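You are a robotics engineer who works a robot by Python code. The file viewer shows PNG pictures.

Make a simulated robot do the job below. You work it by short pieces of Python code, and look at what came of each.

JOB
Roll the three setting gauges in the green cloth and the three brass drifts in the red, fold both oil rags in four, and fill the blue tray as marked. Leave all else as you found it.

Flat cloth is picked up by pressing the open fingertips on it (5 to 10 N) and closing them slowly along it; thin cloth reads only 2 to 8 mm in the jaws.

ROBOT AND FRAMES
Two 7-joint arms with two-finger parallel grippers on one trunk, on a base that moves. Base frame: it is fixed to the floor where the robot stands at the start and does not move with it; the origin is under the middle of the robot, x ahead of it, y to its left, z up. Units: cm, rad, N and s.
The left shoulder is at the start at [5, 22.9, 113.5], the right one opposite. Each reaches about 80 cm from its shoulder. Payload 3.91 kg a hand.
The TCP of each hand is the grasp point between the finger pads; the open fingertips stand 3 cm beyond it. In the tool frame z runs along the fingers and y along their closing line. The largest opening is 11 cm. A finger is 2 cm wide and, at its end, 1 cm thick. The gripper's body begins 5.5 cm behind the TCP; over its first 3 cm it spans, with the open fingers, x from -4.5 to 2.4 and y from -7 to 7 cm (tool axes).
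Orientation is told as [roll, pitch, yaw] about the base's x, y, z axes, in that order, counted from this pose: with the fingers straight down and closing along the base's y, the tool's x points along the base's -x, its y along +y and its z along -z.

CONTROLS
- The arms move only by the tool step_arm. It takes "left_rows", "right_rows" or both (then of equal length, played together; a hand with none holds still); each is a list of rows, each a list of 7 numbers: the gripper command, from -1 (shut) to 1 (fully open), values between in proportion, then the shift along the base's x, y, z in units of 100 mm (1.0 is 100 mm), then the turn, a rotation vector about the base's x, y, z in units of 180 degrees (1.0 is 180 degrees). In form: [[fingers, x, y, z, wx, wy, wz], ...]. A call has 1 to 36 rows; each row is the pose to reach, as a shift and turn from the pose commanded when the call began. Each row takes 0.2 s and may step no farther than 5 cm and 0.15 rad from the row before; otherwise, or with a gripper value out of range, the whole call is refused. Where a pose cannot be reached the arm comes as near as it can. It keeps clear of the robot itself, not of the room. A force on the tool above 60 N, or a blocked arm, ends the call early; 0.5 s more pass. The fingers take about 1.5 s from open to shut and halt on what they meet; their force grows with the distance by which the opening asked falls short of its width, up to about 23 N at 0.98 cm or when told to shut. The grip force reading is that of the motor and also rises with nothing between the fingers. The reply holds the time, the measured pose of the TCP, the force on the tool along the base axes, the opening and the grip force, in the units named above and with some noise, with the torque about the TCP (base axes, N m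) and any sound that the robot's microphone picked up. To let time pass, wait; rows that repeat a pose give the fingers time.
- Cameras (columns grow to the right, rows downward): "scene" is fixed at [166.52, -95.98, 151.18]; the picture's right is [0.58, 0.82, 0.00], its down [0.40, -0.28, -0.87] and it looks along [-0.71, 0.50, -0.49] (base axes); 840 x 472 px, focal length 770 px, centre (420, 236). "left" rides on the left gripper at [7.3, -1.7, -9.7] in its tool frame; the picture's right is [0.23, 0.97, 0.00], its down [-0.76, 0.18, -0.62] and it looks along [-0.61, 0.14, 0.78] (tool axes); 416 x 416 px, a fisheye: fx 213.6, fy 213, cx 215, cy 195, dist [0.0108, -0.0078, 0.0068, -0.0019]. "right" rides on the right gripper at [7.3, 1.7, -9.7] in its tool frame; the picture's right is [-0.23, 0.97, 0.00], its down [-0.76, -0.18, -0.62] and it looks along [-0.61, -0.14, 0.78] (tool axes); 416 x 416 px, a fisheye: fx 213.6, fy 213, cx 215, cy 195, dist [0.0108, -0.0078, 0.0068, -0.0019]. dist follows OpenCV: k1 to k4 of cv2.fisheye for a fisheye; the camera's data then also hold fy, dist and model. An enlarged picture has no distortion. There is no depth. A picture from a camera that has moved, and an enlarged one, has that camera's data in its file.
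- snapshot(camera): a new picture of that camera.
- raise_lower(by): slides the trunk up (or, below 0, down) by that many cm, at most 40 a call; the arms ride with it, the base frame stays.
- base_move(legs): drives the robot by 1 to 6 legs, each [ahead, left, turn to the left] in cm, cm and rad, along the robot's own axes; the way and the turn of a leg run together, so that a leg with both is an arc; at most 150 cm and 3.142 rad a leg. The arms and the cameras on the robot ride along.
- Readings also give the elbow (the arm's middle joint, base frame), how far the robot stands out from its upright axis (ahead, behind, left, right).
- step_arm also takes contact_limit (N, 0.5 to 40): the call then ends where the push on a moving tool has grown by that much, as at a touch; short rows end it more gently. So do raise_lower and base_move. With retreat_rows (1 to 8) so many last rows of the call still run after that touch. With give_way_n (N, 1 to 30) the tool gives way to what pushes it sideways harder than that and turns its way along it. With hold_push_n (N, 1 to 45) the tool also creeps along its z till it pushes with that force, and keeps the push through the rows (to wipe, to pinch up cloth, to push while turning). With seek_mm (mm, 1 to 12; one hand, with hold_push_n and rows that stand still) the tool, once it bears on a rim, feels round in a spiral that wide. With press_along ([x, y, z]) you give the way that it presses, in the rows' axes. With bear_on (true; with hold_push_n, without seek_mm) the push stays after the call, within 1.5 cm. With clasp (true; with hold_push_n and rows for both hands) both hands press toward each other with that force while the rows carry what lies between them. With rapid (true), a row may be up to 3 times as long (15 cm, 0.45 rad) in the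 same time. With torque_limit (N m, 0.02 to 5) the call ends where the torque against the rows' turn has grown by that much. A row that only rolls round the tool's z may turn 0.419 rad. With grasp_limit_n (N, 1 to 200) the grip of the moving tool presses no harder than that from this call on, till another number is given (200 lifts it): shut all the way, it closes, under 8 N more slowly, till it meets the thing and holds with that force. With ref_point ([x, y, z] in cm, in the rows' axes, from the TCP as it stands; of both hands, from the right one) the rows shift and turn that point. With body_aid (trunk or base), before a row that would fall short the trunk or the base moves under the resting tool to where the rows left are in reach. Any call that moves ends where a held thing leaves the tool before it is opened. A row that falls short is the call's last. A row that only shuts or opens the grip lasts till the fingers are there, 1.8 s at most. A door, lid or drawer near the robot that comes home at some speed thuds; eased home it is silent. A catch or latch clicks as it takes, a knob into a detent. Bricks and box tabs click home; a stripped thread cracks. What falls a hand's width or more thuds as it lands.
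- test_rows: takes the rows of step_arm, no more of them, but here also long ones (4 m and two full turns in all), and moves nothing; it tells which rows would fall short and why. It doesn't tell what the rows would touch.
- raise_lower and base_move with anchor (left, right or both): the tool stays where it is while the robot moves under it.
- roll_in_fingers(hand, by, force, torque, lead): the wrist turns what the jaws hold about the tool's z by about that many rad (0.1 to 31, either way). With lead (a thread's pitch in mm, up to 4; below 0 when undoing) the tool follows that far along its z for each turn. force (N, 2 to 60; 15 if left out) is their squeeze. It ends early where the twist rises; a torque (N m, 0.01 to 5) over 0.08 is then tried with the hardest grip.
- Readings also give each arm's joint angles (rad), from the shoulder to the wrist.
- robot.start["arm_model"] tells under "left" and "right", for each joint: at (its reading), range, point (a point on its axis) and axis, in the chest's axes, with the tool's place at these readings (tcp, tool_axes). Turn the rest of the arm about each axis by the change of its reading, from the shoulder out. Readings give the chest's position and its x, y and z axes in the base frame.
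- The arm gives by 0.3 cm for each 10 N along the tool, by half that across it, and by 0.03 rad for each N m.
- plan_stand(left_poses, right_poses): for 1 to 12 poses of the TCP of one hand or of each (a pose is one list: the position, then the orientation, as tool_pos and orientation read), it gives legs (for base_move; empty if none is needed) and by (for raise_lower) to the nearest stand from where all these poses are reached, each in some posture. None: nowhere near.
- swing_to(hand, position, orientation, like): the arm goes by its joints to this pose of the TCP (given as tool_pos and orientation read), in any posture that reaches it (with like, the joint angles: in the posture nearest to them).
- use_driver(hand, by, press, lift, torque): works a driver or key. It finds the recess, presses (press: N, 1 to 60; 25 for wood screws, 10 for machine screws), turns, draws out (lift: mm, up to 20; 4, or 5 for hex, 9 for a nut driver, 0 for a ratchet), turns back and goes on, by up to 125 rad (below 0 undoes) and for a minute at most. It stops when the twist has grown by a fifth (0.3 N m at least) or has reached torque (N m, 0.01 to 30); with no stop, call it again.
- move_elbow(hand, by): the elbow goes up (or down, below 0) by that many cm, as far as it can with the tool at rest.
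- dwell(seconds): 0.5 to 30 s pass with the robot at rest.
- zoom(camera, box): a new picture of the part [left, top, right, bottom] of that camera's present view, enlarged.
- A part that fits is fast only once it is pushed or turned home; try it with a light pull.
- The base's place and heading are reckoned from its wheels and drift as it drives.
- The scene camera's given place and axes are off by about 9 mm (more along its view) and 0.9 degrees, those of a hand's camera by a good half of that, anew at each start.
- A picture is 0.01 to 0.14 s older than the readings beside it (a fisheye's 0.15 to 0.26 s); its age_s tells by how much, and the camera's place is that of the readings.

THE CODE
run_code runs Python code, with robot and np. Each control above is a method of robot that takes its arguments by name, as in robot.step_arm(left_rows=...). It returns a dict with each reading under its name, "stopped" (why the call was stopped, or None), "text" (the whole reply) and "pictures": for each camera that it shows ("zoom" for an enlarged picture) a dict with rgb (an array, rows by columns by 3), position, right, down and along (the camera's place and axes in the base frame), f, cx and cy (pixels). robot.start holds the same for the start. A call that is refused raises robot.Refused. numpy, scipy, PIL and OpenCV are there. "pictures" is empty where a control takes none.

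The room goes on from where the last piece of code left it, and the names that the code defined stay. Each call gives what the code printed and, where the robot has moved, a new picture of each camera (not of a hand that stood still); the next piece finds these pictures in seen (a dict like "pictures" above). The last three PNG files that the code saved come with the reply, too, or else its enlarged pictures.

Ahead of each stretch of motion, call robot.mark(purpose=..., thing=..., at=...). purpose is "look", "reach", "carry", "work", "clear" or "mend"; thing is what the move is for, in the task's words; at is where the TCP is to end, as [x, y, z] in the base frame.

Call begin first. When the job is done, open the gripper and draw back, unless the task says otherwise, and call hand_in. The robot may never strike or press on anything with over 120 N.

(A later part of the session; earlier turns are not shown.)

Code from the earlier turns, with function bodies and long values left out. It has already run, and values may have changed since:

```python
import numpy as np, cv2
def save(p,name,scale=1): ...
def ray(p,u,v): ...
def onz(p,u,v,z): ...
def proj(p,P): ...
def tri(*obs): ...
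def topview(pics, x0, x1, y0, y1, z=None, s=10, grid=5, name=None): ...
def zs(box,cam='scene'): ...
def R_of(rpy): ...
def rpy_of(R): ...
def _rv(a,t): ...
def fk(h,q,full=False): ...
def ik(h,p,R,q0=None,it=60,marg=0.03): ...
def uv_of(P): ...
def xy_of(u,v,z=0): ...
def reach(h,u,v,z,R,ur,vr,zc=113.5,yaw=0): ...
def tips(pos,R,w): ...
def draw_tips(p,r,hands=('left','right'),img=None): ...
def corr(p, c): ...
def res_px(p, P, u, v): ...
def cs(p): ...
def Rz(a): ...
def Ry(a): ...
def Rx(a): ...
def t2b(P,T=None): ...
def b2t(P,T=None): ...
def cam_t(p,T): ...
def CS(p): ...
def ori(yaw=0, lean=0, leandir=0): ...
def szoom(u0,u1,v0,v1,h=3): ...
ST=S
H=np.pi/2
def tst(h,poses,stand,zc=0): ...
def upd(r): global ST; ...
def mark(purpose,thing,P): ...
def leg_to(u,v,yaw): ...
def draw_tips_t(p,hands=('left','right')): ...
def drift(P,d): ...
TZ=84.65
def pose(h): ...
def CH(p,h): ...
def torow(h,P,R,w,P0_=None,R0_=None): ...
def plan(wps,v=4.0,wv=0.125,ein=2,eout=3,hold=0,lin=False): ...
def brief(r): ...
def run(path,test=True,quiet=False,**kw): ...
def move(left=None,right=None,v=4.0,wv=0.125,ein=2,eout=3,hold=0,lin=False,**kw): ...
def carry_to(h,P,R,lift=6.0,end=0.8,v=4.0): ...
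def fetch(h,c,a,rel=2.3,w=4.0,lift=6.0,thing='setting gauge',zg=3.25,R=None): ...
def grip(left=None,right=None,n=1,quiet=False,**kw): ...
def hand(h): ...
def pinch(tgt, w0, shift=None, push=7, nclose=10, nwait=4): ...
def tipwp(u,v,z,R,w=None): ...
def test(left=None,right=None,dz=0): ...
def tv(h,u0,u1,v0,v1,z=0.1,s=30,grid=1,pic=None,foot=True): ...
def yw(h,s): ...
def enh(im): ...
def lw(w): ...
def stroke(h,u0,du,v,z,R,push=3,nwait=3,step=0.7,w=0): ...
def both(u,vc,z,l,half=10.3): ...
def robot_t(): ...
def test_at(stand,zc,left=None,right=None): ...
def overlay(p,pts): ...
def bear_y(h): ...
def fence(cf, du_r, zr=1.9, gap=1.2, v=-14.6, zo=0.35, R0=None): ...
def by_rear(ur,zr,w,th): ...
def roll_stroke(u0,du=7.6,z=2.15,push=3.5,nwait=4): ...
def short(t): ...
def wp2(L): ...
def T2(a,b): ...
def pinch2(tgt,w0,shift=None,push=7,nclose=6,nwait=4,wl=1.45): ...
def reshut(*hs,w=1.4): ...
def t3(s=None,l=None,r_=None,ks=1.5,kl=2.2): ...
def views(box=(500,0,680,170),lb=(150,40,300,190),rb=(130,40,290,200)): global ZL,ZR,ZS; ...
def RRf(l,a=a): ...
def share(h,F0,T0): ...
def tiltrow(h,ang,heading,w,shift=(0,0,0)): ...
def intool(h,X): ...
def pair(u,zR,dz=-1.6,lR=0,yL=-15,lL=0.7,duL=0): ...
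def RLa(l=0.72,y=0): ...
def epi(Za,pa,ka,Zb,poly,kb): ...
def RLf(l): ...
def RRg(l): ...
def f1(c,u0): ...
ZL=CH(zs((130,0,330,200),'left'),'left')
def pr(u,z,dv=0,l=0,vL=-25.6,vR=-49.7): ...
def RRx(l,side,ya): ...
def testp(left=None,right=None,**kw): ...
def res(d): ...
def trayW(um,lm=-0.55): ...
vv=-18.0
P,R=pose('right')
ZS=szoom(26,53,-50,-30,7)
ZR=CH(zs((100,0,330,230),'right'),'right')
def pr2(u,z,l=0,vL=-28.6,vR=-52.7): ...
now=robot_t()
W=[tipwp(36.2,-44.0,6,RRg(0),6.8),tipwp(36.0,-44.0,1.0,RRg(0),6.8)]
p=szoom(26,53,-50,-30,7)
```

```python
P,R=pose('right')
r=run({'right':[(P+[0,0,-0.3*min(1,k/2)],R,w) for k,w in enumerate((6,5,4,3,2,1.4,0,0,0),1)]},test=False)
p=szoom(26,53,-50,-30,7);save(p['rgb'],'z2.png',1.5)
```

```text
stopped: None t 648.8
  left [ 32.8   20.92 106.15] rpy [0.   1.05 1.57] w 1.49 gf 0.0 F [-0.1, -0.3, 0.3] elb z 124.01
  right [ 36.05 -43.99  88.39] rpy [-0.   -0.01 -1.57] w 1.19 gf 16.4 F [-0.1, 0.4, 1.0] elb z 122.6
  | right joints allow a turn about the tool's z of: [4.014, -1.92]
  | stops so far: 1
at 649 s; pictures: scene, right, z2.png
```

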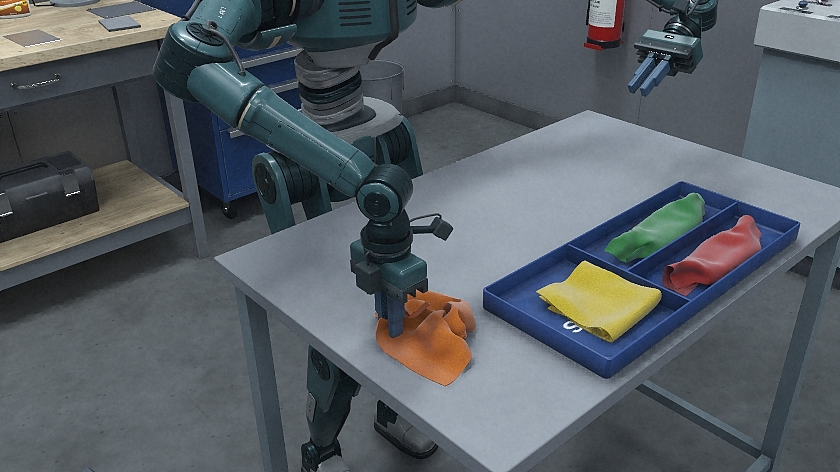

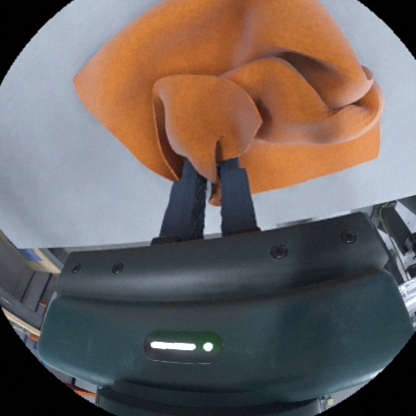

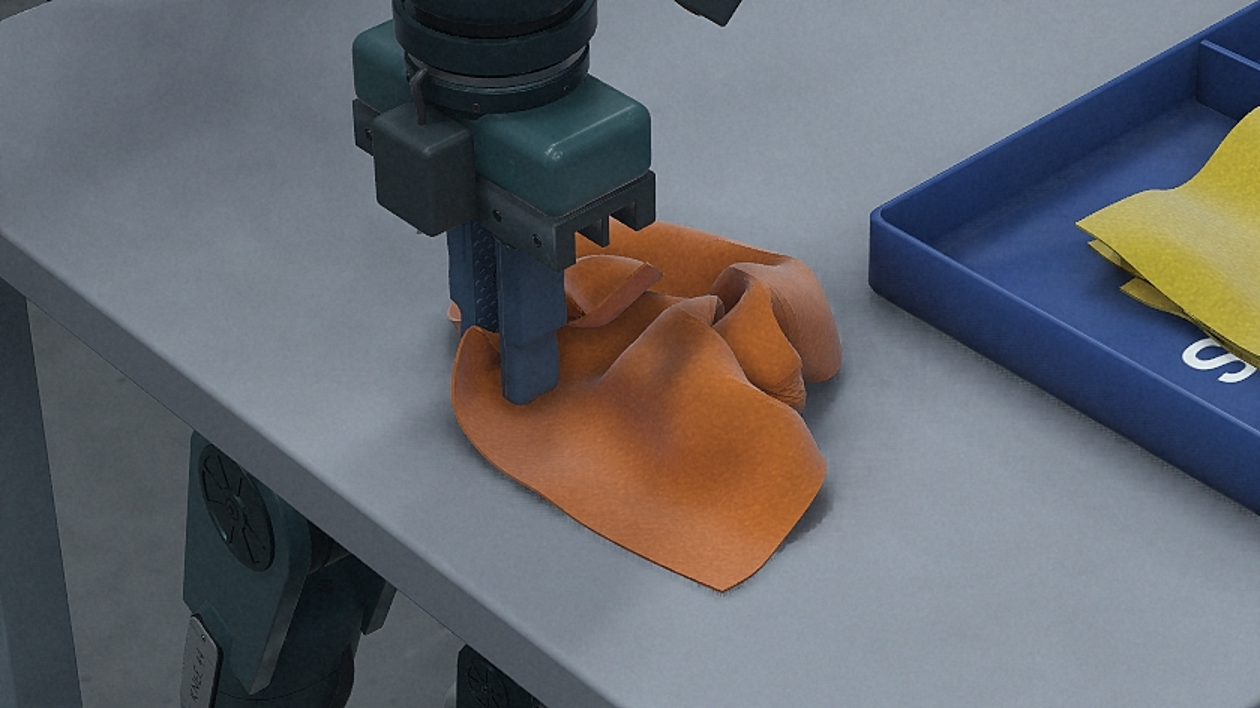

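```python
r=grip(right=0,n=2,grasp_limit_n=20)
Rr=[tipwp(36,-43.5,9,RRg(0),0),tipwp(34,-39,24,RRg(0),0),tipwp(30,-26,40,RRg(0),0),tipwp(29,-17,46,RRg(0),0)]
L=[tipwp(32.5,18,20,ori(H,1.05,H),2.2),tipwp(31.5,16,21,ori(H,1.15,H),2.2),tipwp(30,12,22,ori(H,1.25,H),2.2),tipwp(29,8,23,ori(H,1.3,H),2.2)]
mark('work','orange oil rag',Rr[-1][0])
r=move(left=L,right=Rr,v=[1.8,3,3,2.5],hold=4)
views(box=(380,0,640,220),lb=(110,0,330,220),rb=(90,0,330,240))
```

```text
stopped: None t 649.3
  left [ 32.81  20.92 106.15] rpy [0.   1.05 1.57] w 1.49 gf 0.0 F [-0.1, -0.3, 0.4] elb z 124.01
  right [ 36.05 -43.99  88.41] rpy [-0.   -0.01 -1.57] w 1.19 gf 16.5 F [-0.2, 0.6, 0.6] elb z 122.6
  | right joints allow a turn about the tool's z of: [4.014, -1.92]
  | stops so far: 1
stopped: None t 655.0
  left [ 28.95  10.87 108.44] rpy [0.01 1.3  1.59] w 2.08 gf 0.1 F [0.0, -0.2, 0.1] elb z 122.81
  right [ 28.93 -17.03 133.64] rpy [ 0.    0.   -1.57] w 1.19 gf 15.6 F [0.2, -0.4, -0.4] elb z 143.98
  | left joints allow a turn about the tool's z of: [1.222, -5.061]
  | right joints allow a turn about the tool's z of: [4.014, -2.443]
  | stops so far: 1
at 656 s; pictures: scene, right, left, z.png, l.png, r.png
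```

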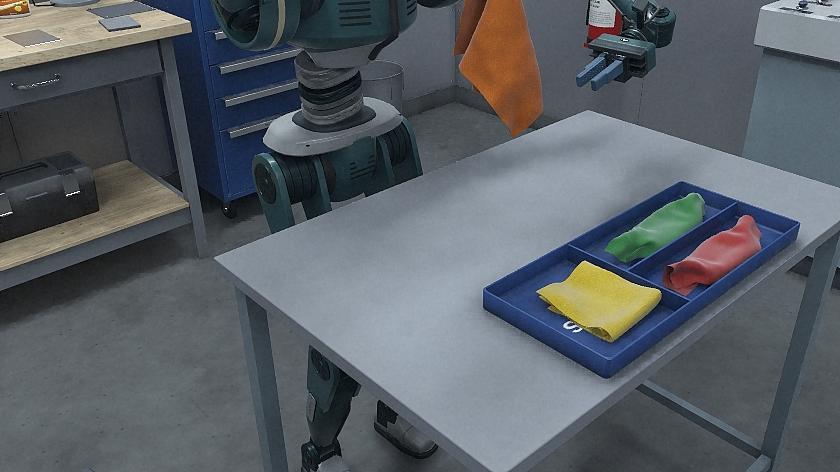

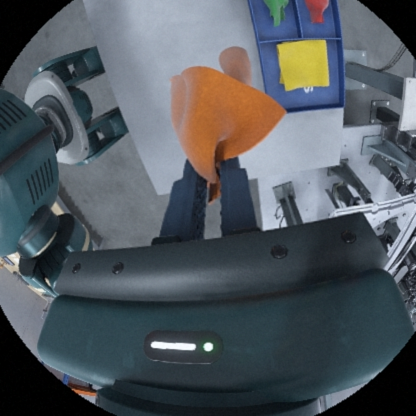

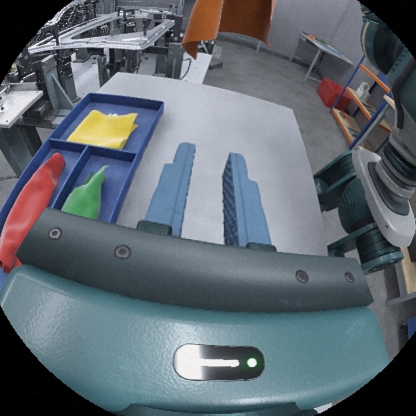

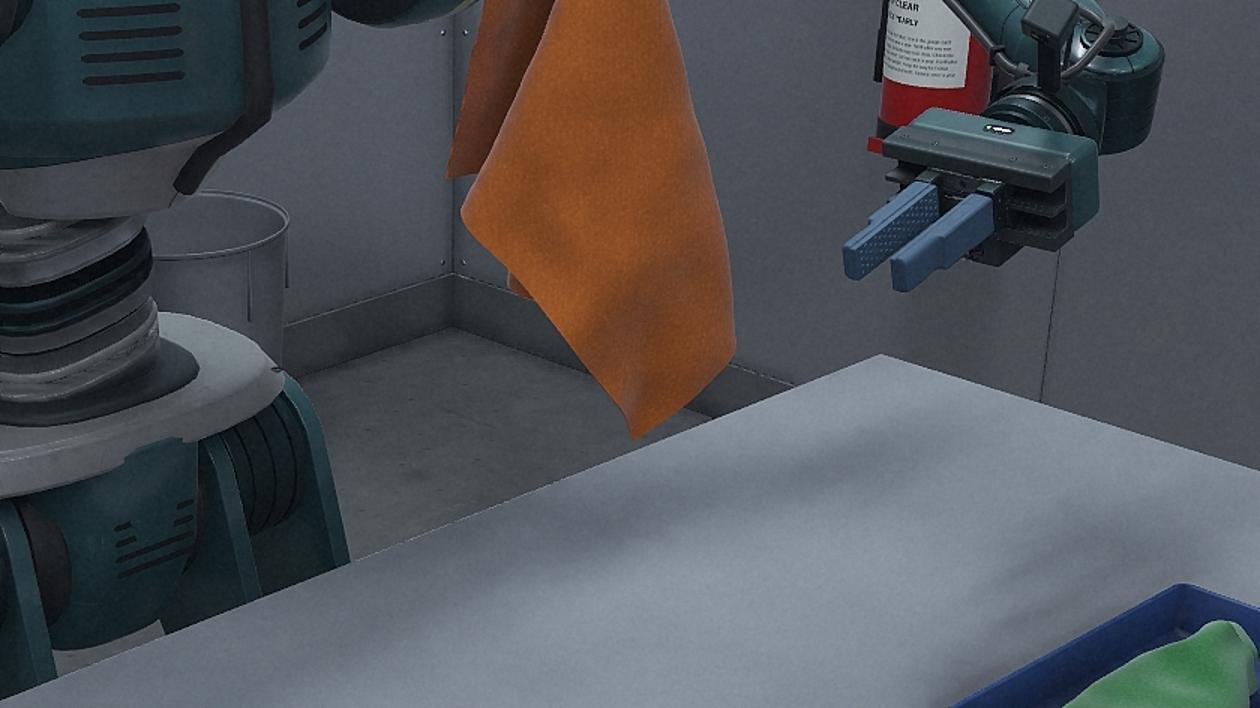

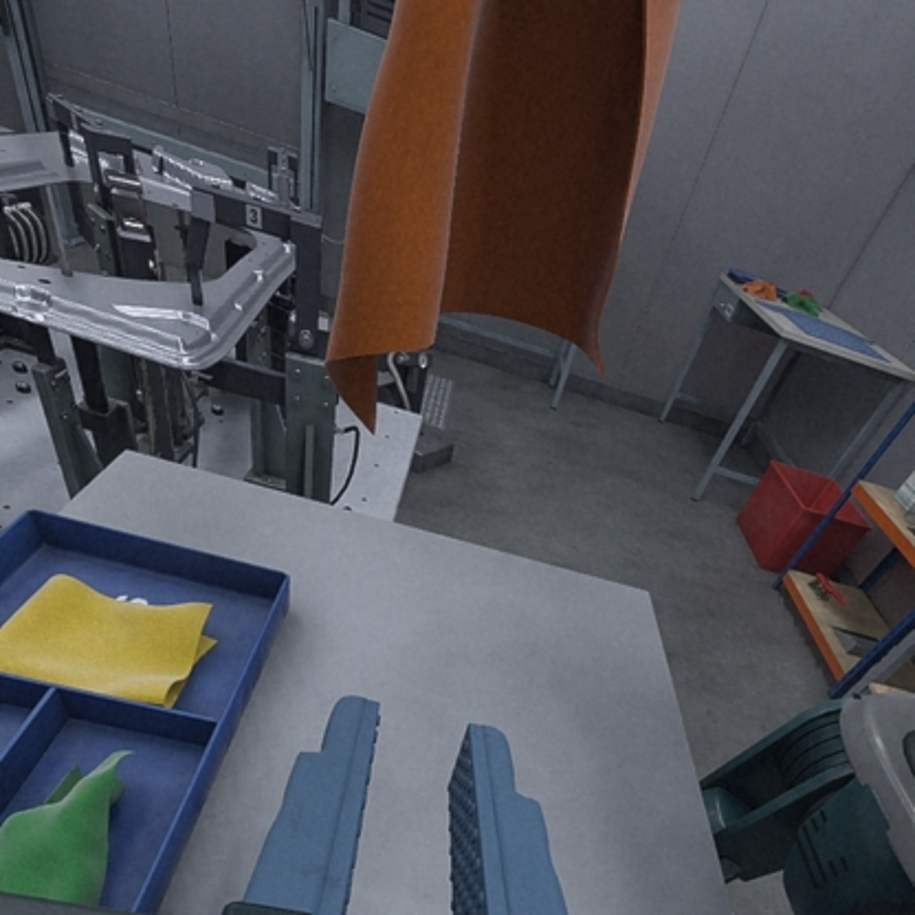

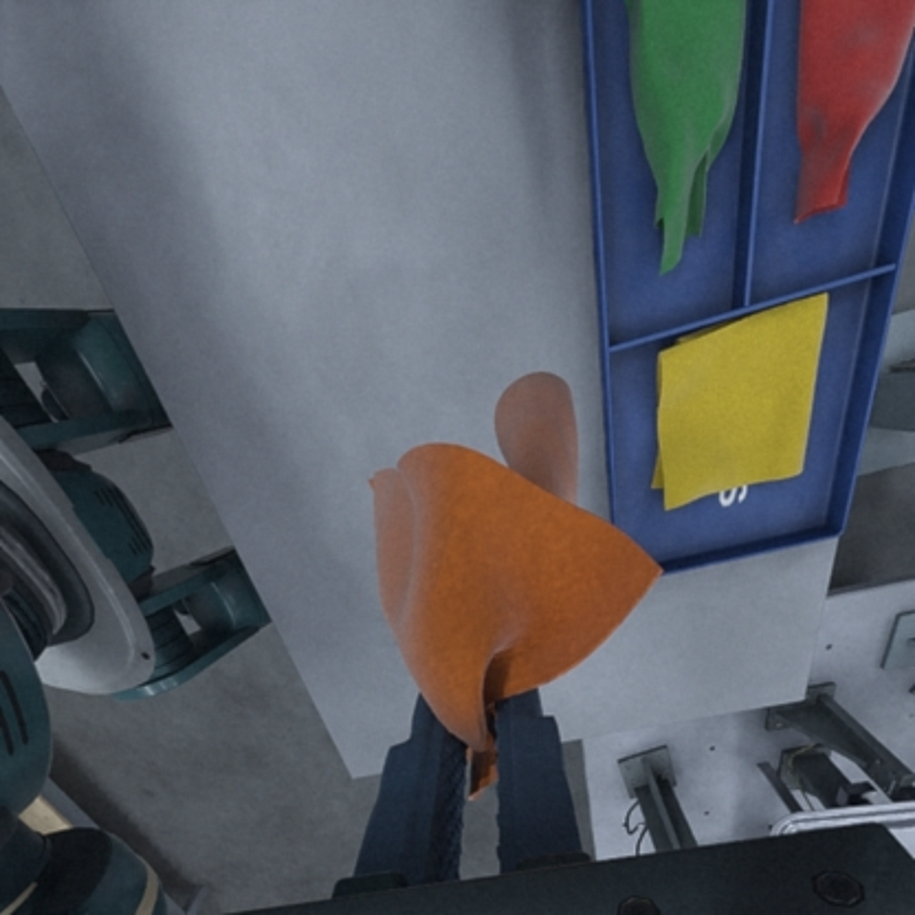

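```python
views(box=(440,50,600,140),lb=(170,0,290,90),rb=(150,30,270,150))
```

```text
at 656 s; pictures: z.png, l.png, r.png
```

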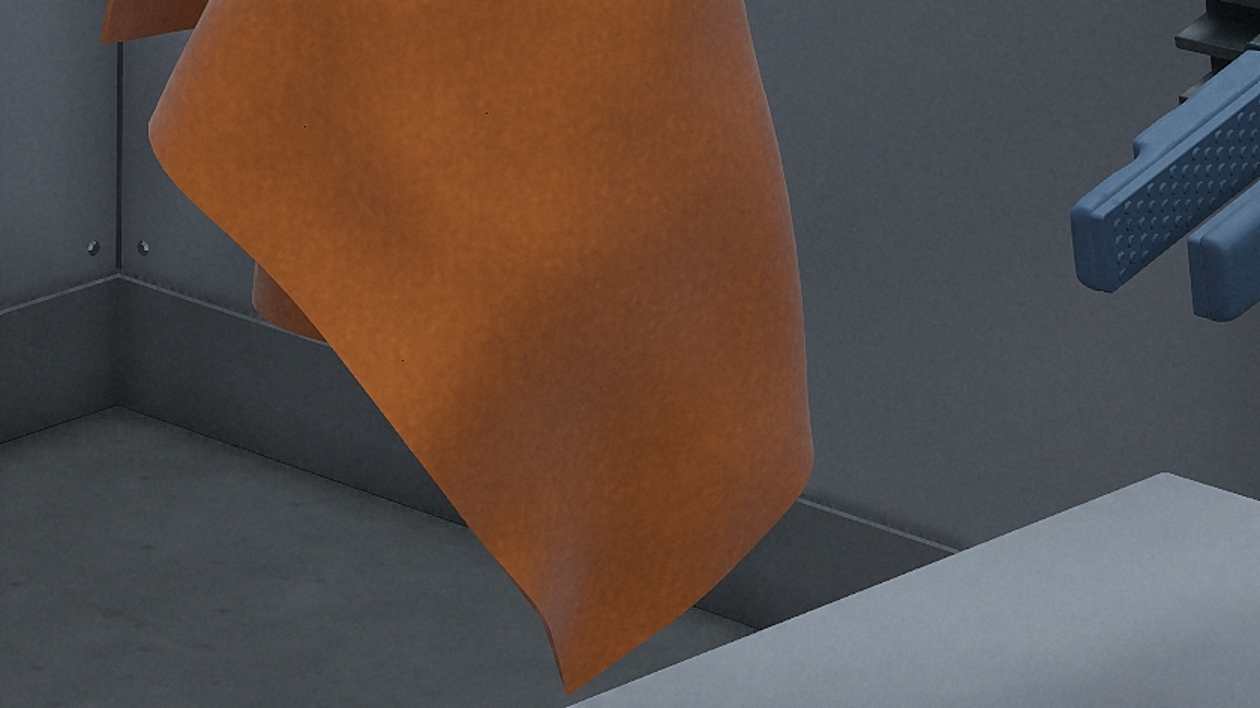

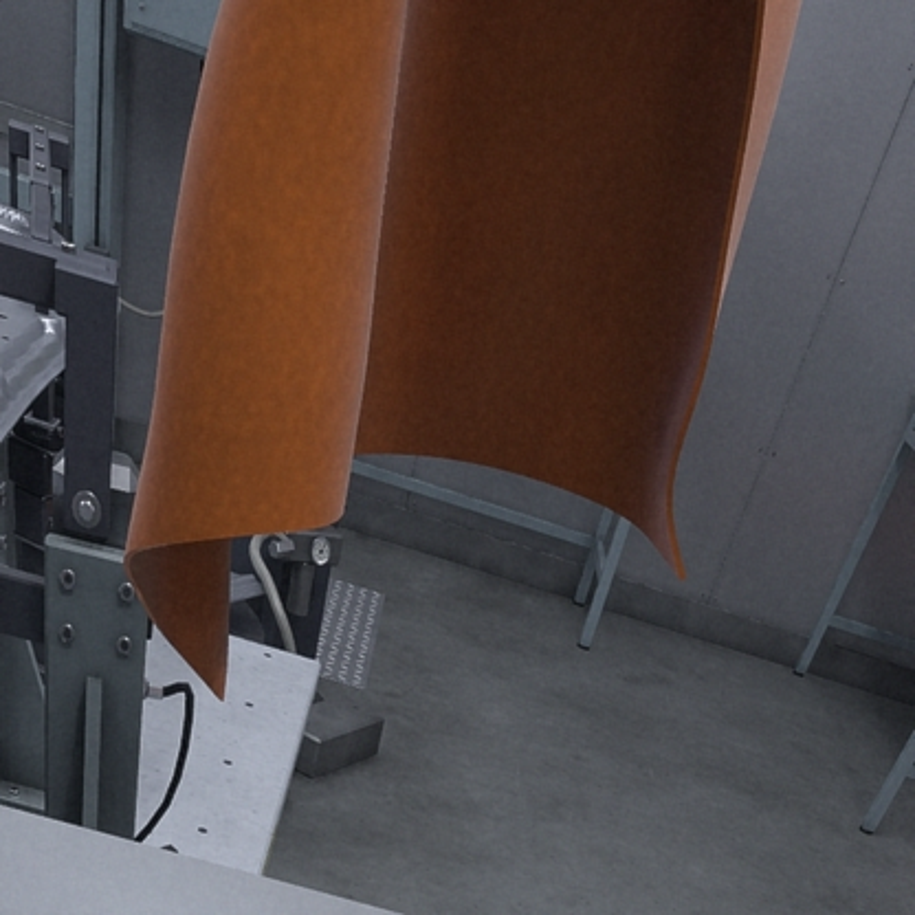

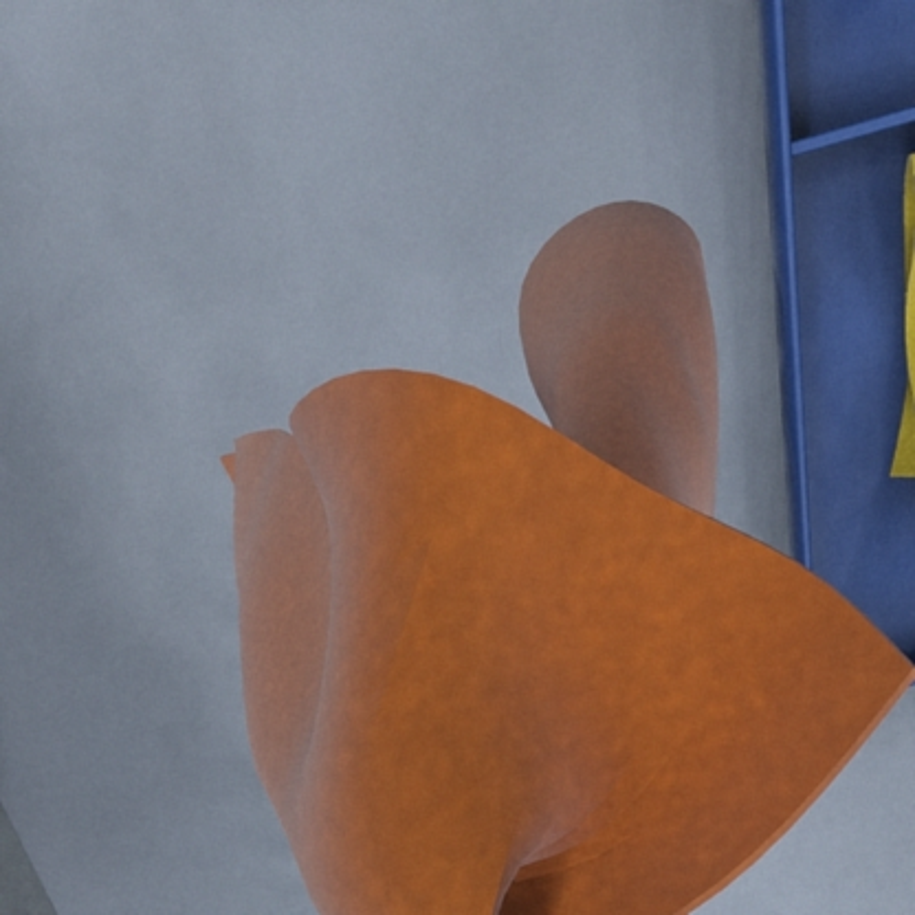

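```python
X3,e=t3((569,695),(222,702));print('K3',X3,e)
X2,e=t3(None,(684,580),(220,457));print('K2',X2,e,intool('left',X2))
print(proj(ZS,(X2+[0,0,TZ])[None])*1.5)
for q in [(675,490),(700,390),(725,260),(750,110)]:
    b=epi(ZL,q,2.2,ZR,[(220,457),(236,450),(236,440),(260,431),(285,430),(300,445),(325,500)],2.2);print(b)
for q in [(620,516),(540,480),(450,458)]:
    o,d=ray(ZL,q[0]/2.2,q[1]/2.2);print([np.round(o+d*(v-o[1])/d[1]-[0,0,TZ],1) for v in (-16,-18,-20)])
```

```text
K3 [ 33.01 -14.8   21.13] [0.21, 0.21]
K2 [ 23.33 -12.14  26.95] [0.06, 0.06] [ 9.14  5.7  18.34]
[[308.03 254.79]]
(0.0, array([ 24.32, -11.8 ,  28.25]), array([246.46, 436.08]))
(0.0, array([ 24.55, -11.72,  29.67]), array([244., 437.]))
(0.0, array([ 24.95, -11.63,  31.26]), array([246.46, 436.08]))
(0.0, array([ 25.4 , -11.53,  32.83]), array([252., 434.]))
[array([ 24.5, -16. ,  26.9]), array([ 24.2, -18. ,  26.5]), array([ 23.8, -20. ,  26.2])]
[array([ 26.5, -16. ,  27. ]), array([ 26.3, -18. ,  26.7]), array([ 26.1, -20. ,  26.3])]
[array([ 28.6, -16. ,  26.9]), array([ 28.5, -18. ,  26.5]), array([ 28.4, -20. ,  26.1])]
at 656 s; pictures: none, as the robot has not moved
```

```python
RLh=ori(H,H,H)
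a=tipwp(24.1,-7.8,27.7,RLh,2.6)
mark('reach','orange oil rag, corner',a[0])
r=move(left=[a],v=2.5,hold=1)
views(box=(440,20,600,110),lb=(150,70,290,210),rb=(120,20,260,160))
```

```text
stopped: None t 658.1
  left [ 24.12  -4.78 112.38] rpy [-1.75  1.57 -0.18] w 2.7 gf 0.0 F [0.1, -0.4, 0.5] elb z 120.29
  right [ 28.93 -17.03 133.63] rpy [ 0.    0.   -1.57] w 1.19 gf 16.3 F [0.1, -0.1, -0.6] elb z 143.98
  | left joints allow a turn about the tool's z of: [2.094, -5.585]
  | stops so far: 1
at 658 s; pictures: scene, left, z.png, l.png, r.png
```

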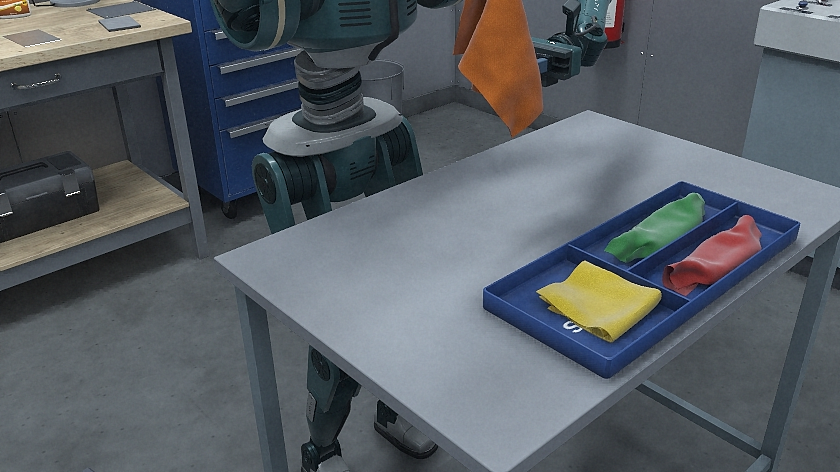

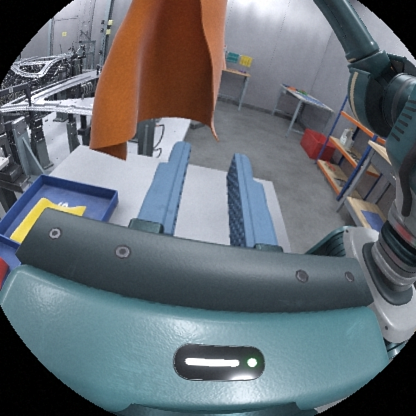

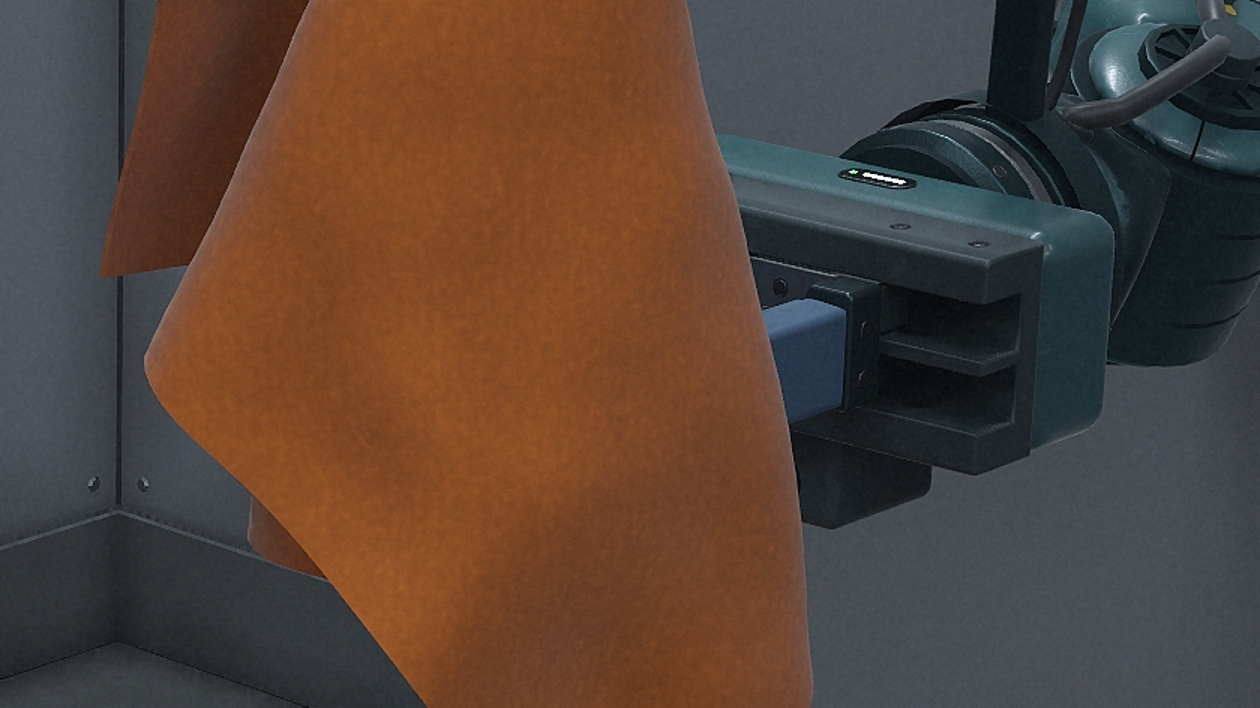

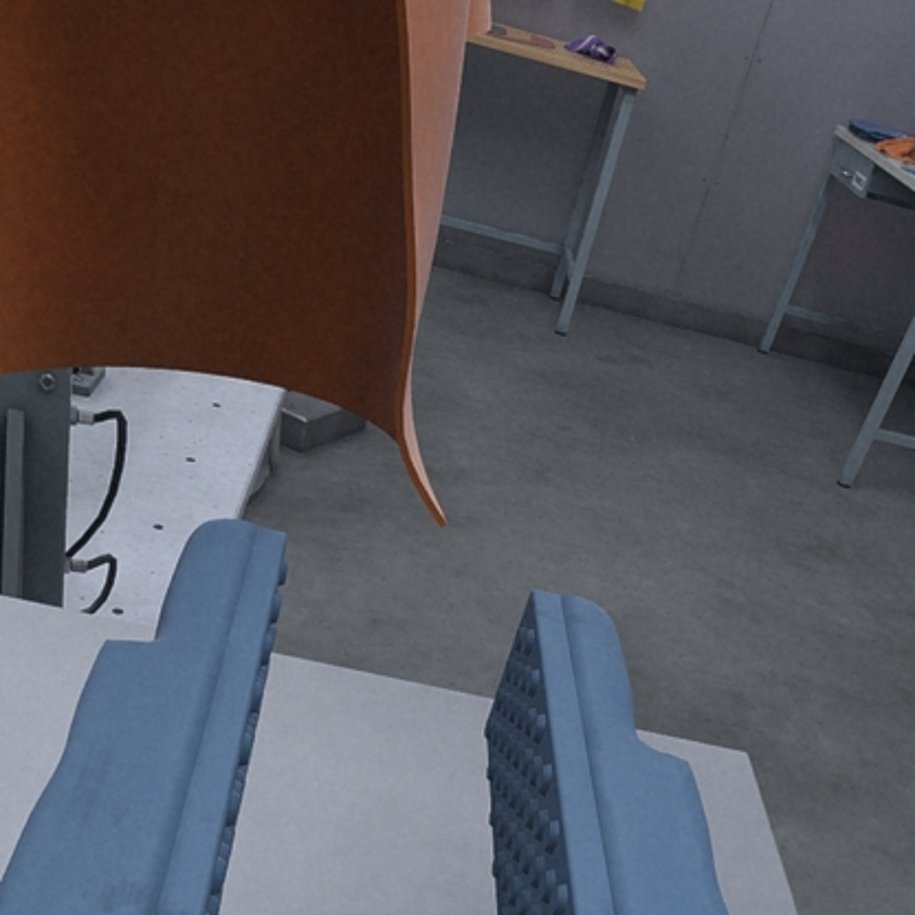

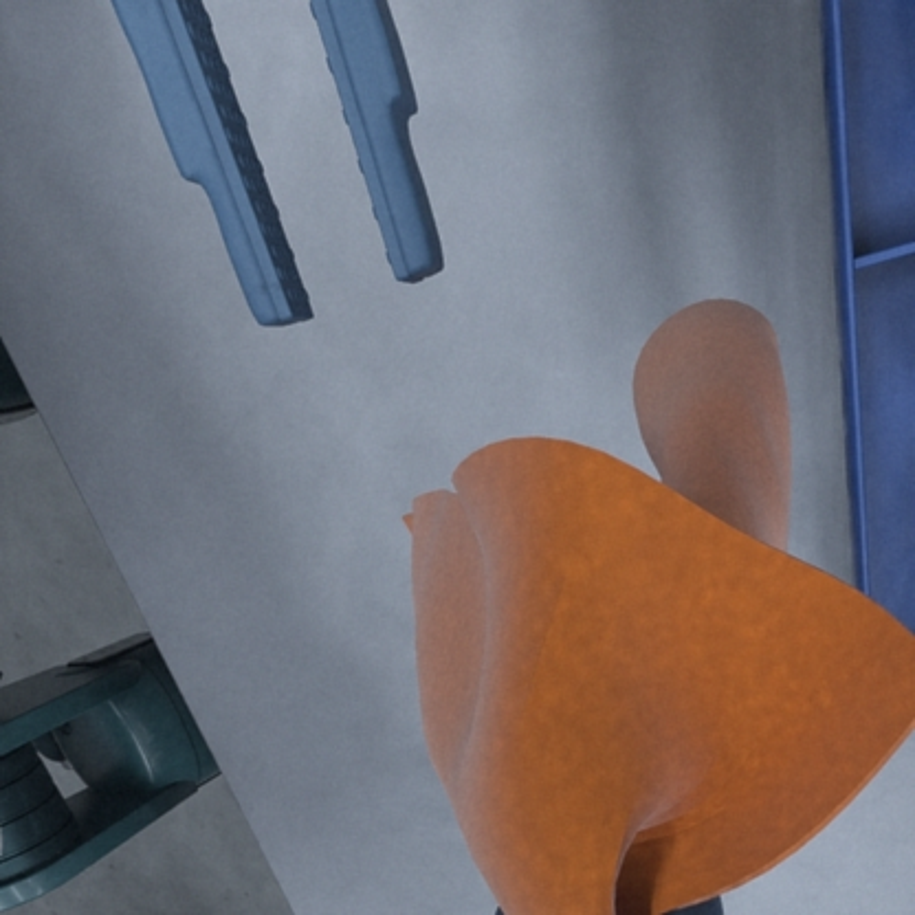

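```python
P,R=pose('left');w=ST['left_grip_width']
tp=np.array([P+R@np.array([1,s*w/2,3]) for s in (1,-1)]);print(proj(ZR,tp)*2.2)
X,e=t3(None,(444,525),(403,518));c=intool('left',X);print(X,e,c)
```

```text
[[306.33 330.92]
 [405.08 299.25]]
[ 23.3  -12.35  27.21] [0.02, 0.02] [-0.52  0.82  4.57]
at 658 s; pictures: none, as the robot has not moved
```

```python
Pn=P+R@np.array([0.2,0.3,6.6])
mark('reach','orange oil rag, corner',Pn)
r=move(left=[(Pn,R,2.4)],v=1.8)
views(box=(440,20,600,110),lb=(150,80,290,220),rb=(120,40,240,160))
```

```text
stopped: None t 659.9
  left [ 23.88 -11.46 112.61] rpy [-1.42  1.57  0.15] w 2.4 gf 0.0 F [0.0, -0.2, 0.3] elb z 118.5
  right [ 28.93 -17.03 133.63] rpy [ 0.    0.   -1.57] w 1.19 gf 16.3 F [0.1, -0.1, -0.7] elb z 143.98
  | left joints allow a turn about the tool's z of: [2.094, -5.76]
  | stops so far: 1
at 660 s; pictures: scene, left, z.png, l.png, r.png
```

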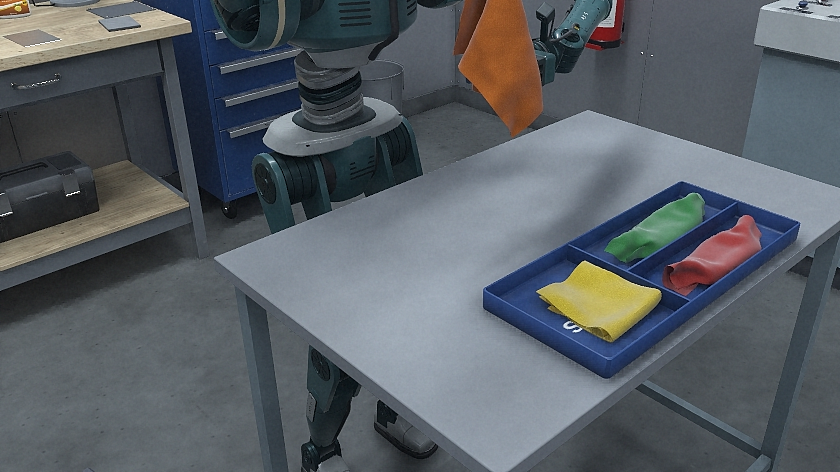

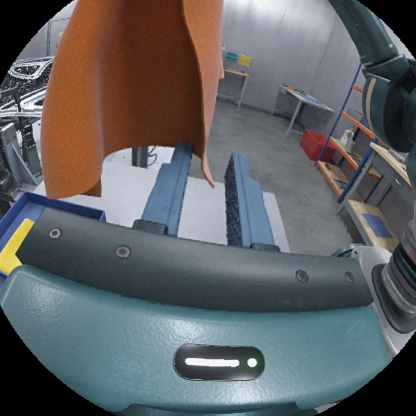

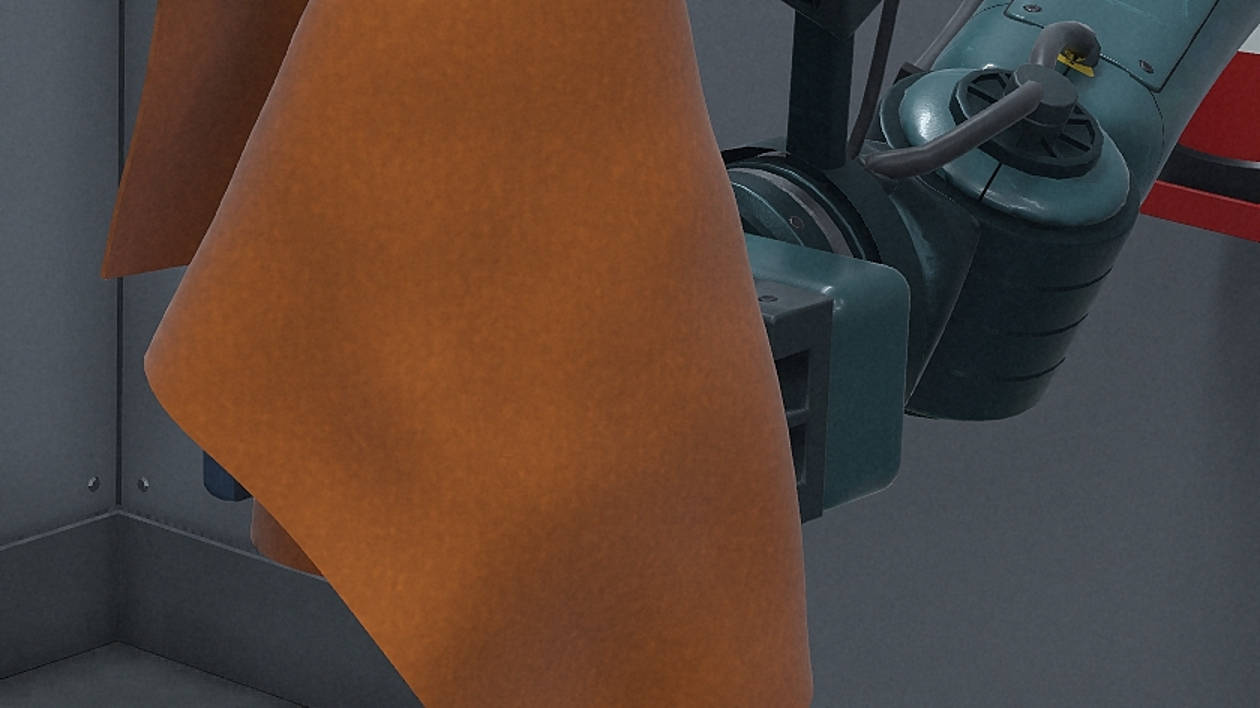

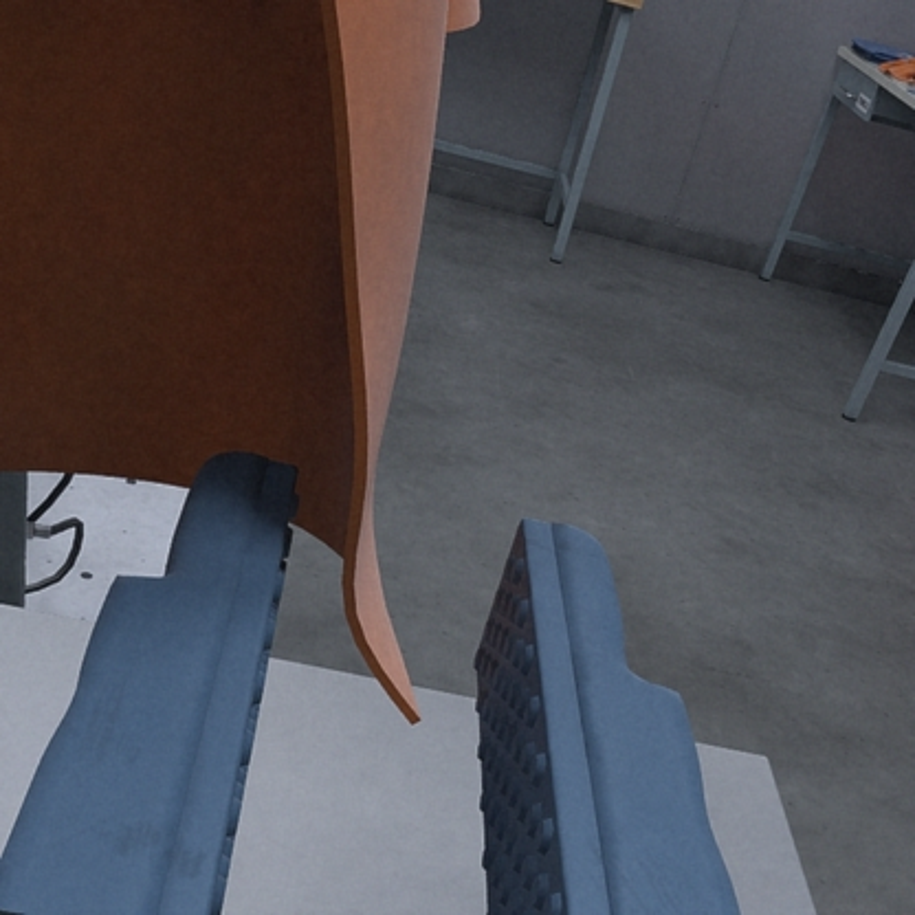

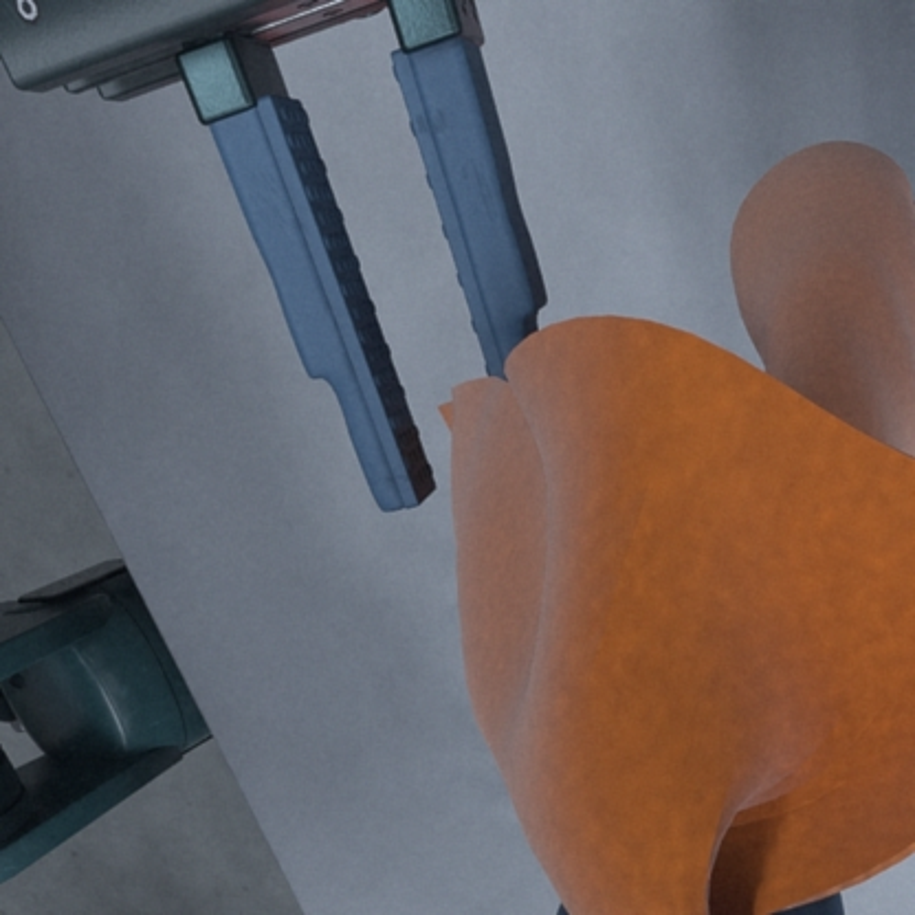

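```python
r=grip(left=0,n=2)
if 0.1<ST['left_grip_width']<0.5 and ST['left_finger_force']>15:
    a=tipwp(27,-9,35,ori(H,0.95,H),0);b=tipwp(30,-24,41,ori(-H,0.25,-H),0)
    mark('work','orange oil rag',a[0])
    r=move(left=[a],right=[b],v=3.0,eout=2,quiet=True)
    r=grip(right=3.5,quiet=True)
    a=tipwp(30,-3,38,ori(H,0.0,H),0);b=tipwp(28,-31,25,ori(-H,1.05,-H),2.4)
    mark('reach','orange oil rag, second corner',b[0])
    r=move(left=[a],right=[b],v=3.0,hold=4)
    views(box=(440,0,660,220),lb=(130,20,300,190),rb=(130,0,310,180))
```

```text
stopped: None t 661.3
  left [ 23.85 -11.42 112.59] rpy [-1.26  1.57  0.31] w 0.19 gf 22.9 F [0.2, -0.5, 0.4] elb z 118.39
  right [ 28.93 -17.03 133.63] rpy [ 0.    0.   -1.57] w 1.19 gf 15.6 F [0.0, -0.1, -0.6] elb z 143.98
  | left joints allow a turn about the tool's z of: [2.094, -5.76]
  | stops so far: 1
stopped: None t 669.0
  left [ 30.05  -3.02 125.63] rpy [-0.   -0.    1.57] w 0.19 gf 23.0 F [0.0, -0.1, -0.4] elb z 147.23
  right [ 27.99 -33.64 111.14] rpy [-0.    1.05 -1.57] w 2.59 gf 0.0 F [0.4, -0.1, 0.1] elb z 123.9
  | left joints allow a turn about the tool's z of: [2.618, -3.84]
  | right joints allow a turn about the tool's z of: [4.712, -1.745]
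  | stops so far: 1
at 672 s; pictures: scene, right, left, z.png, l.png, r.png
```

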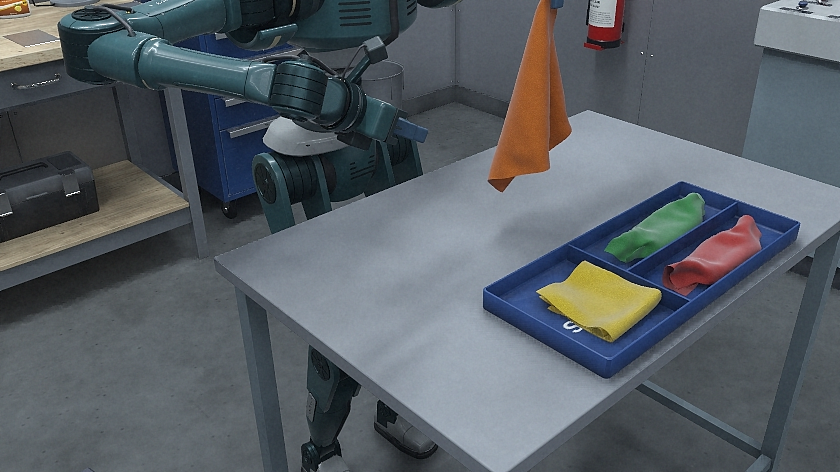

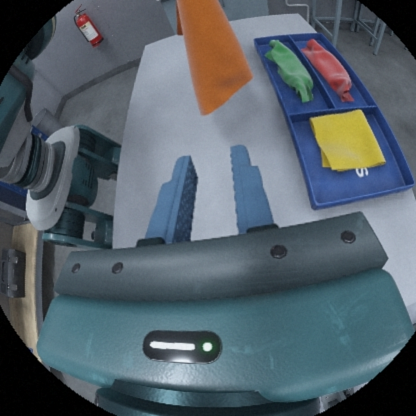

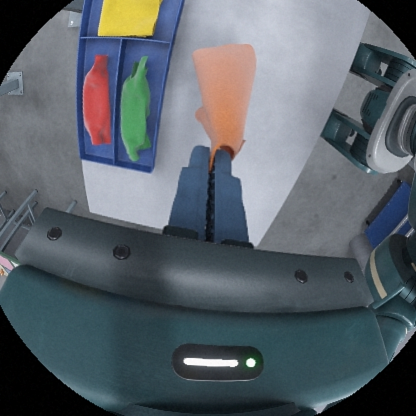

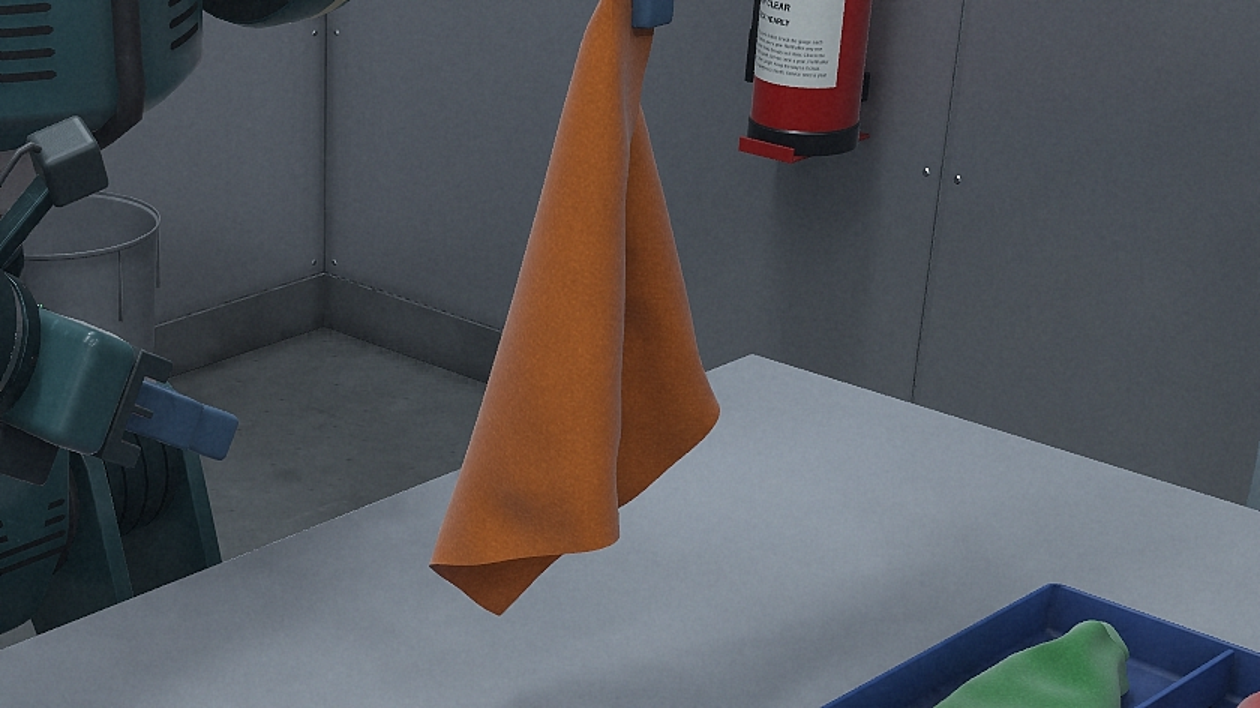

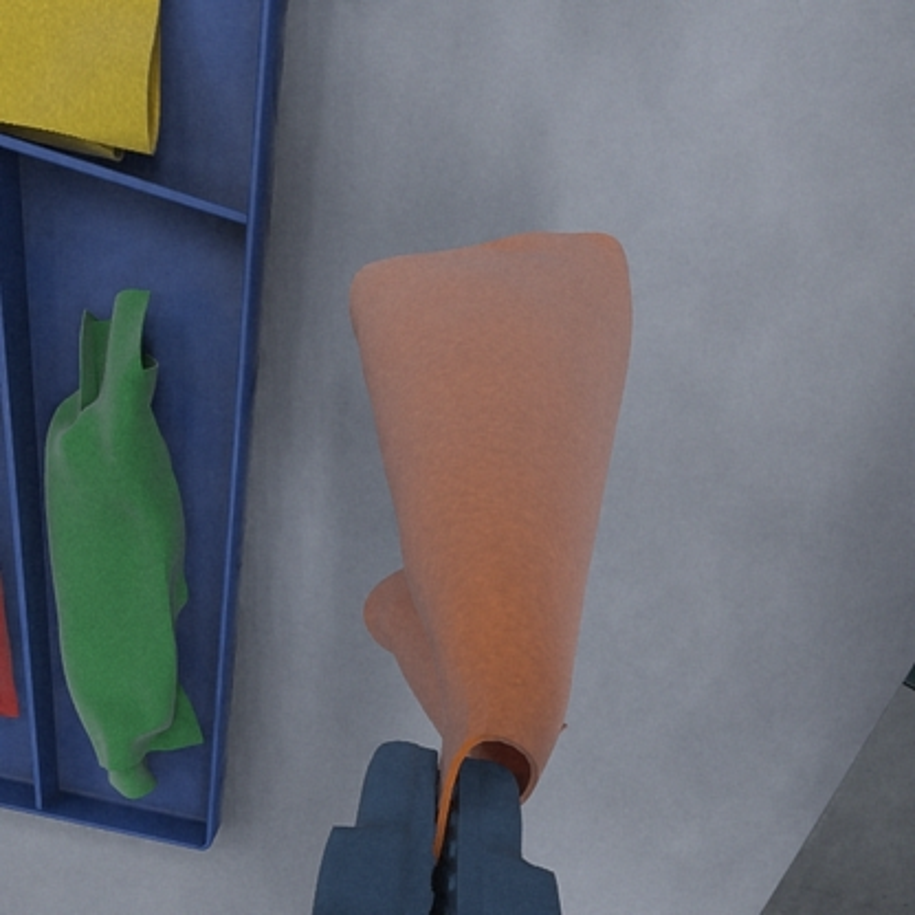

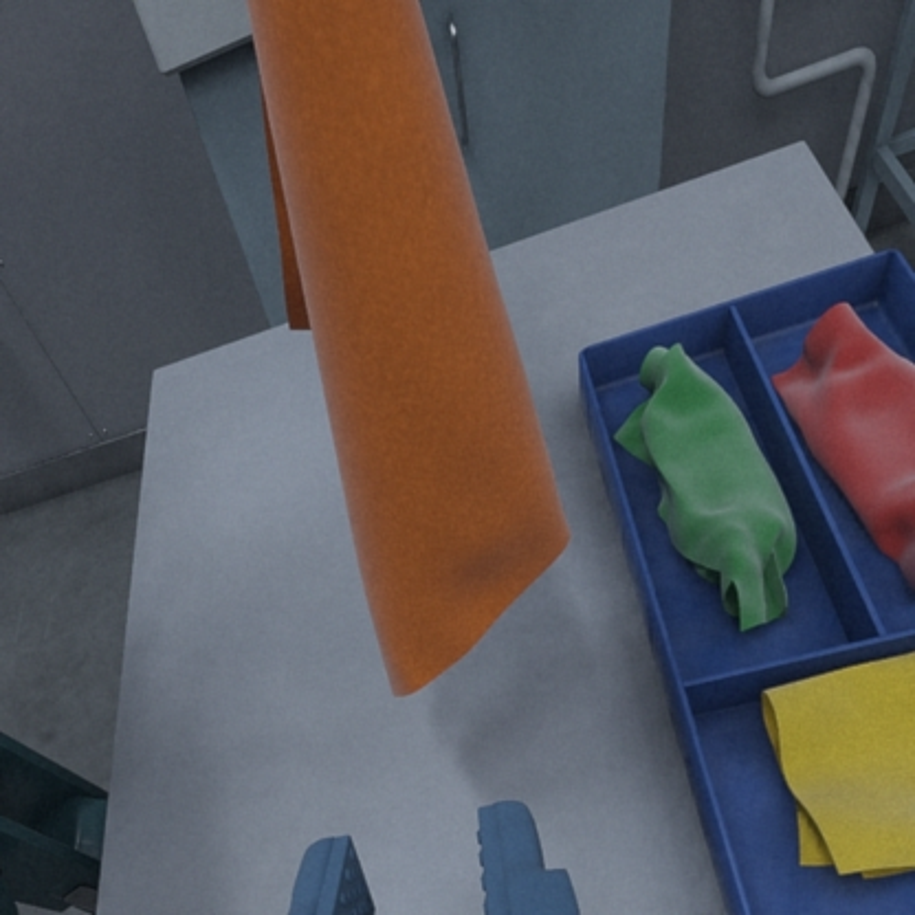

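```python
views(box=(480,60,600,200),lb=(205,115,265,175),rb=(160,20,230,90))
```

```text
at 673 s; pictures: z.png, l.png, r.png
```

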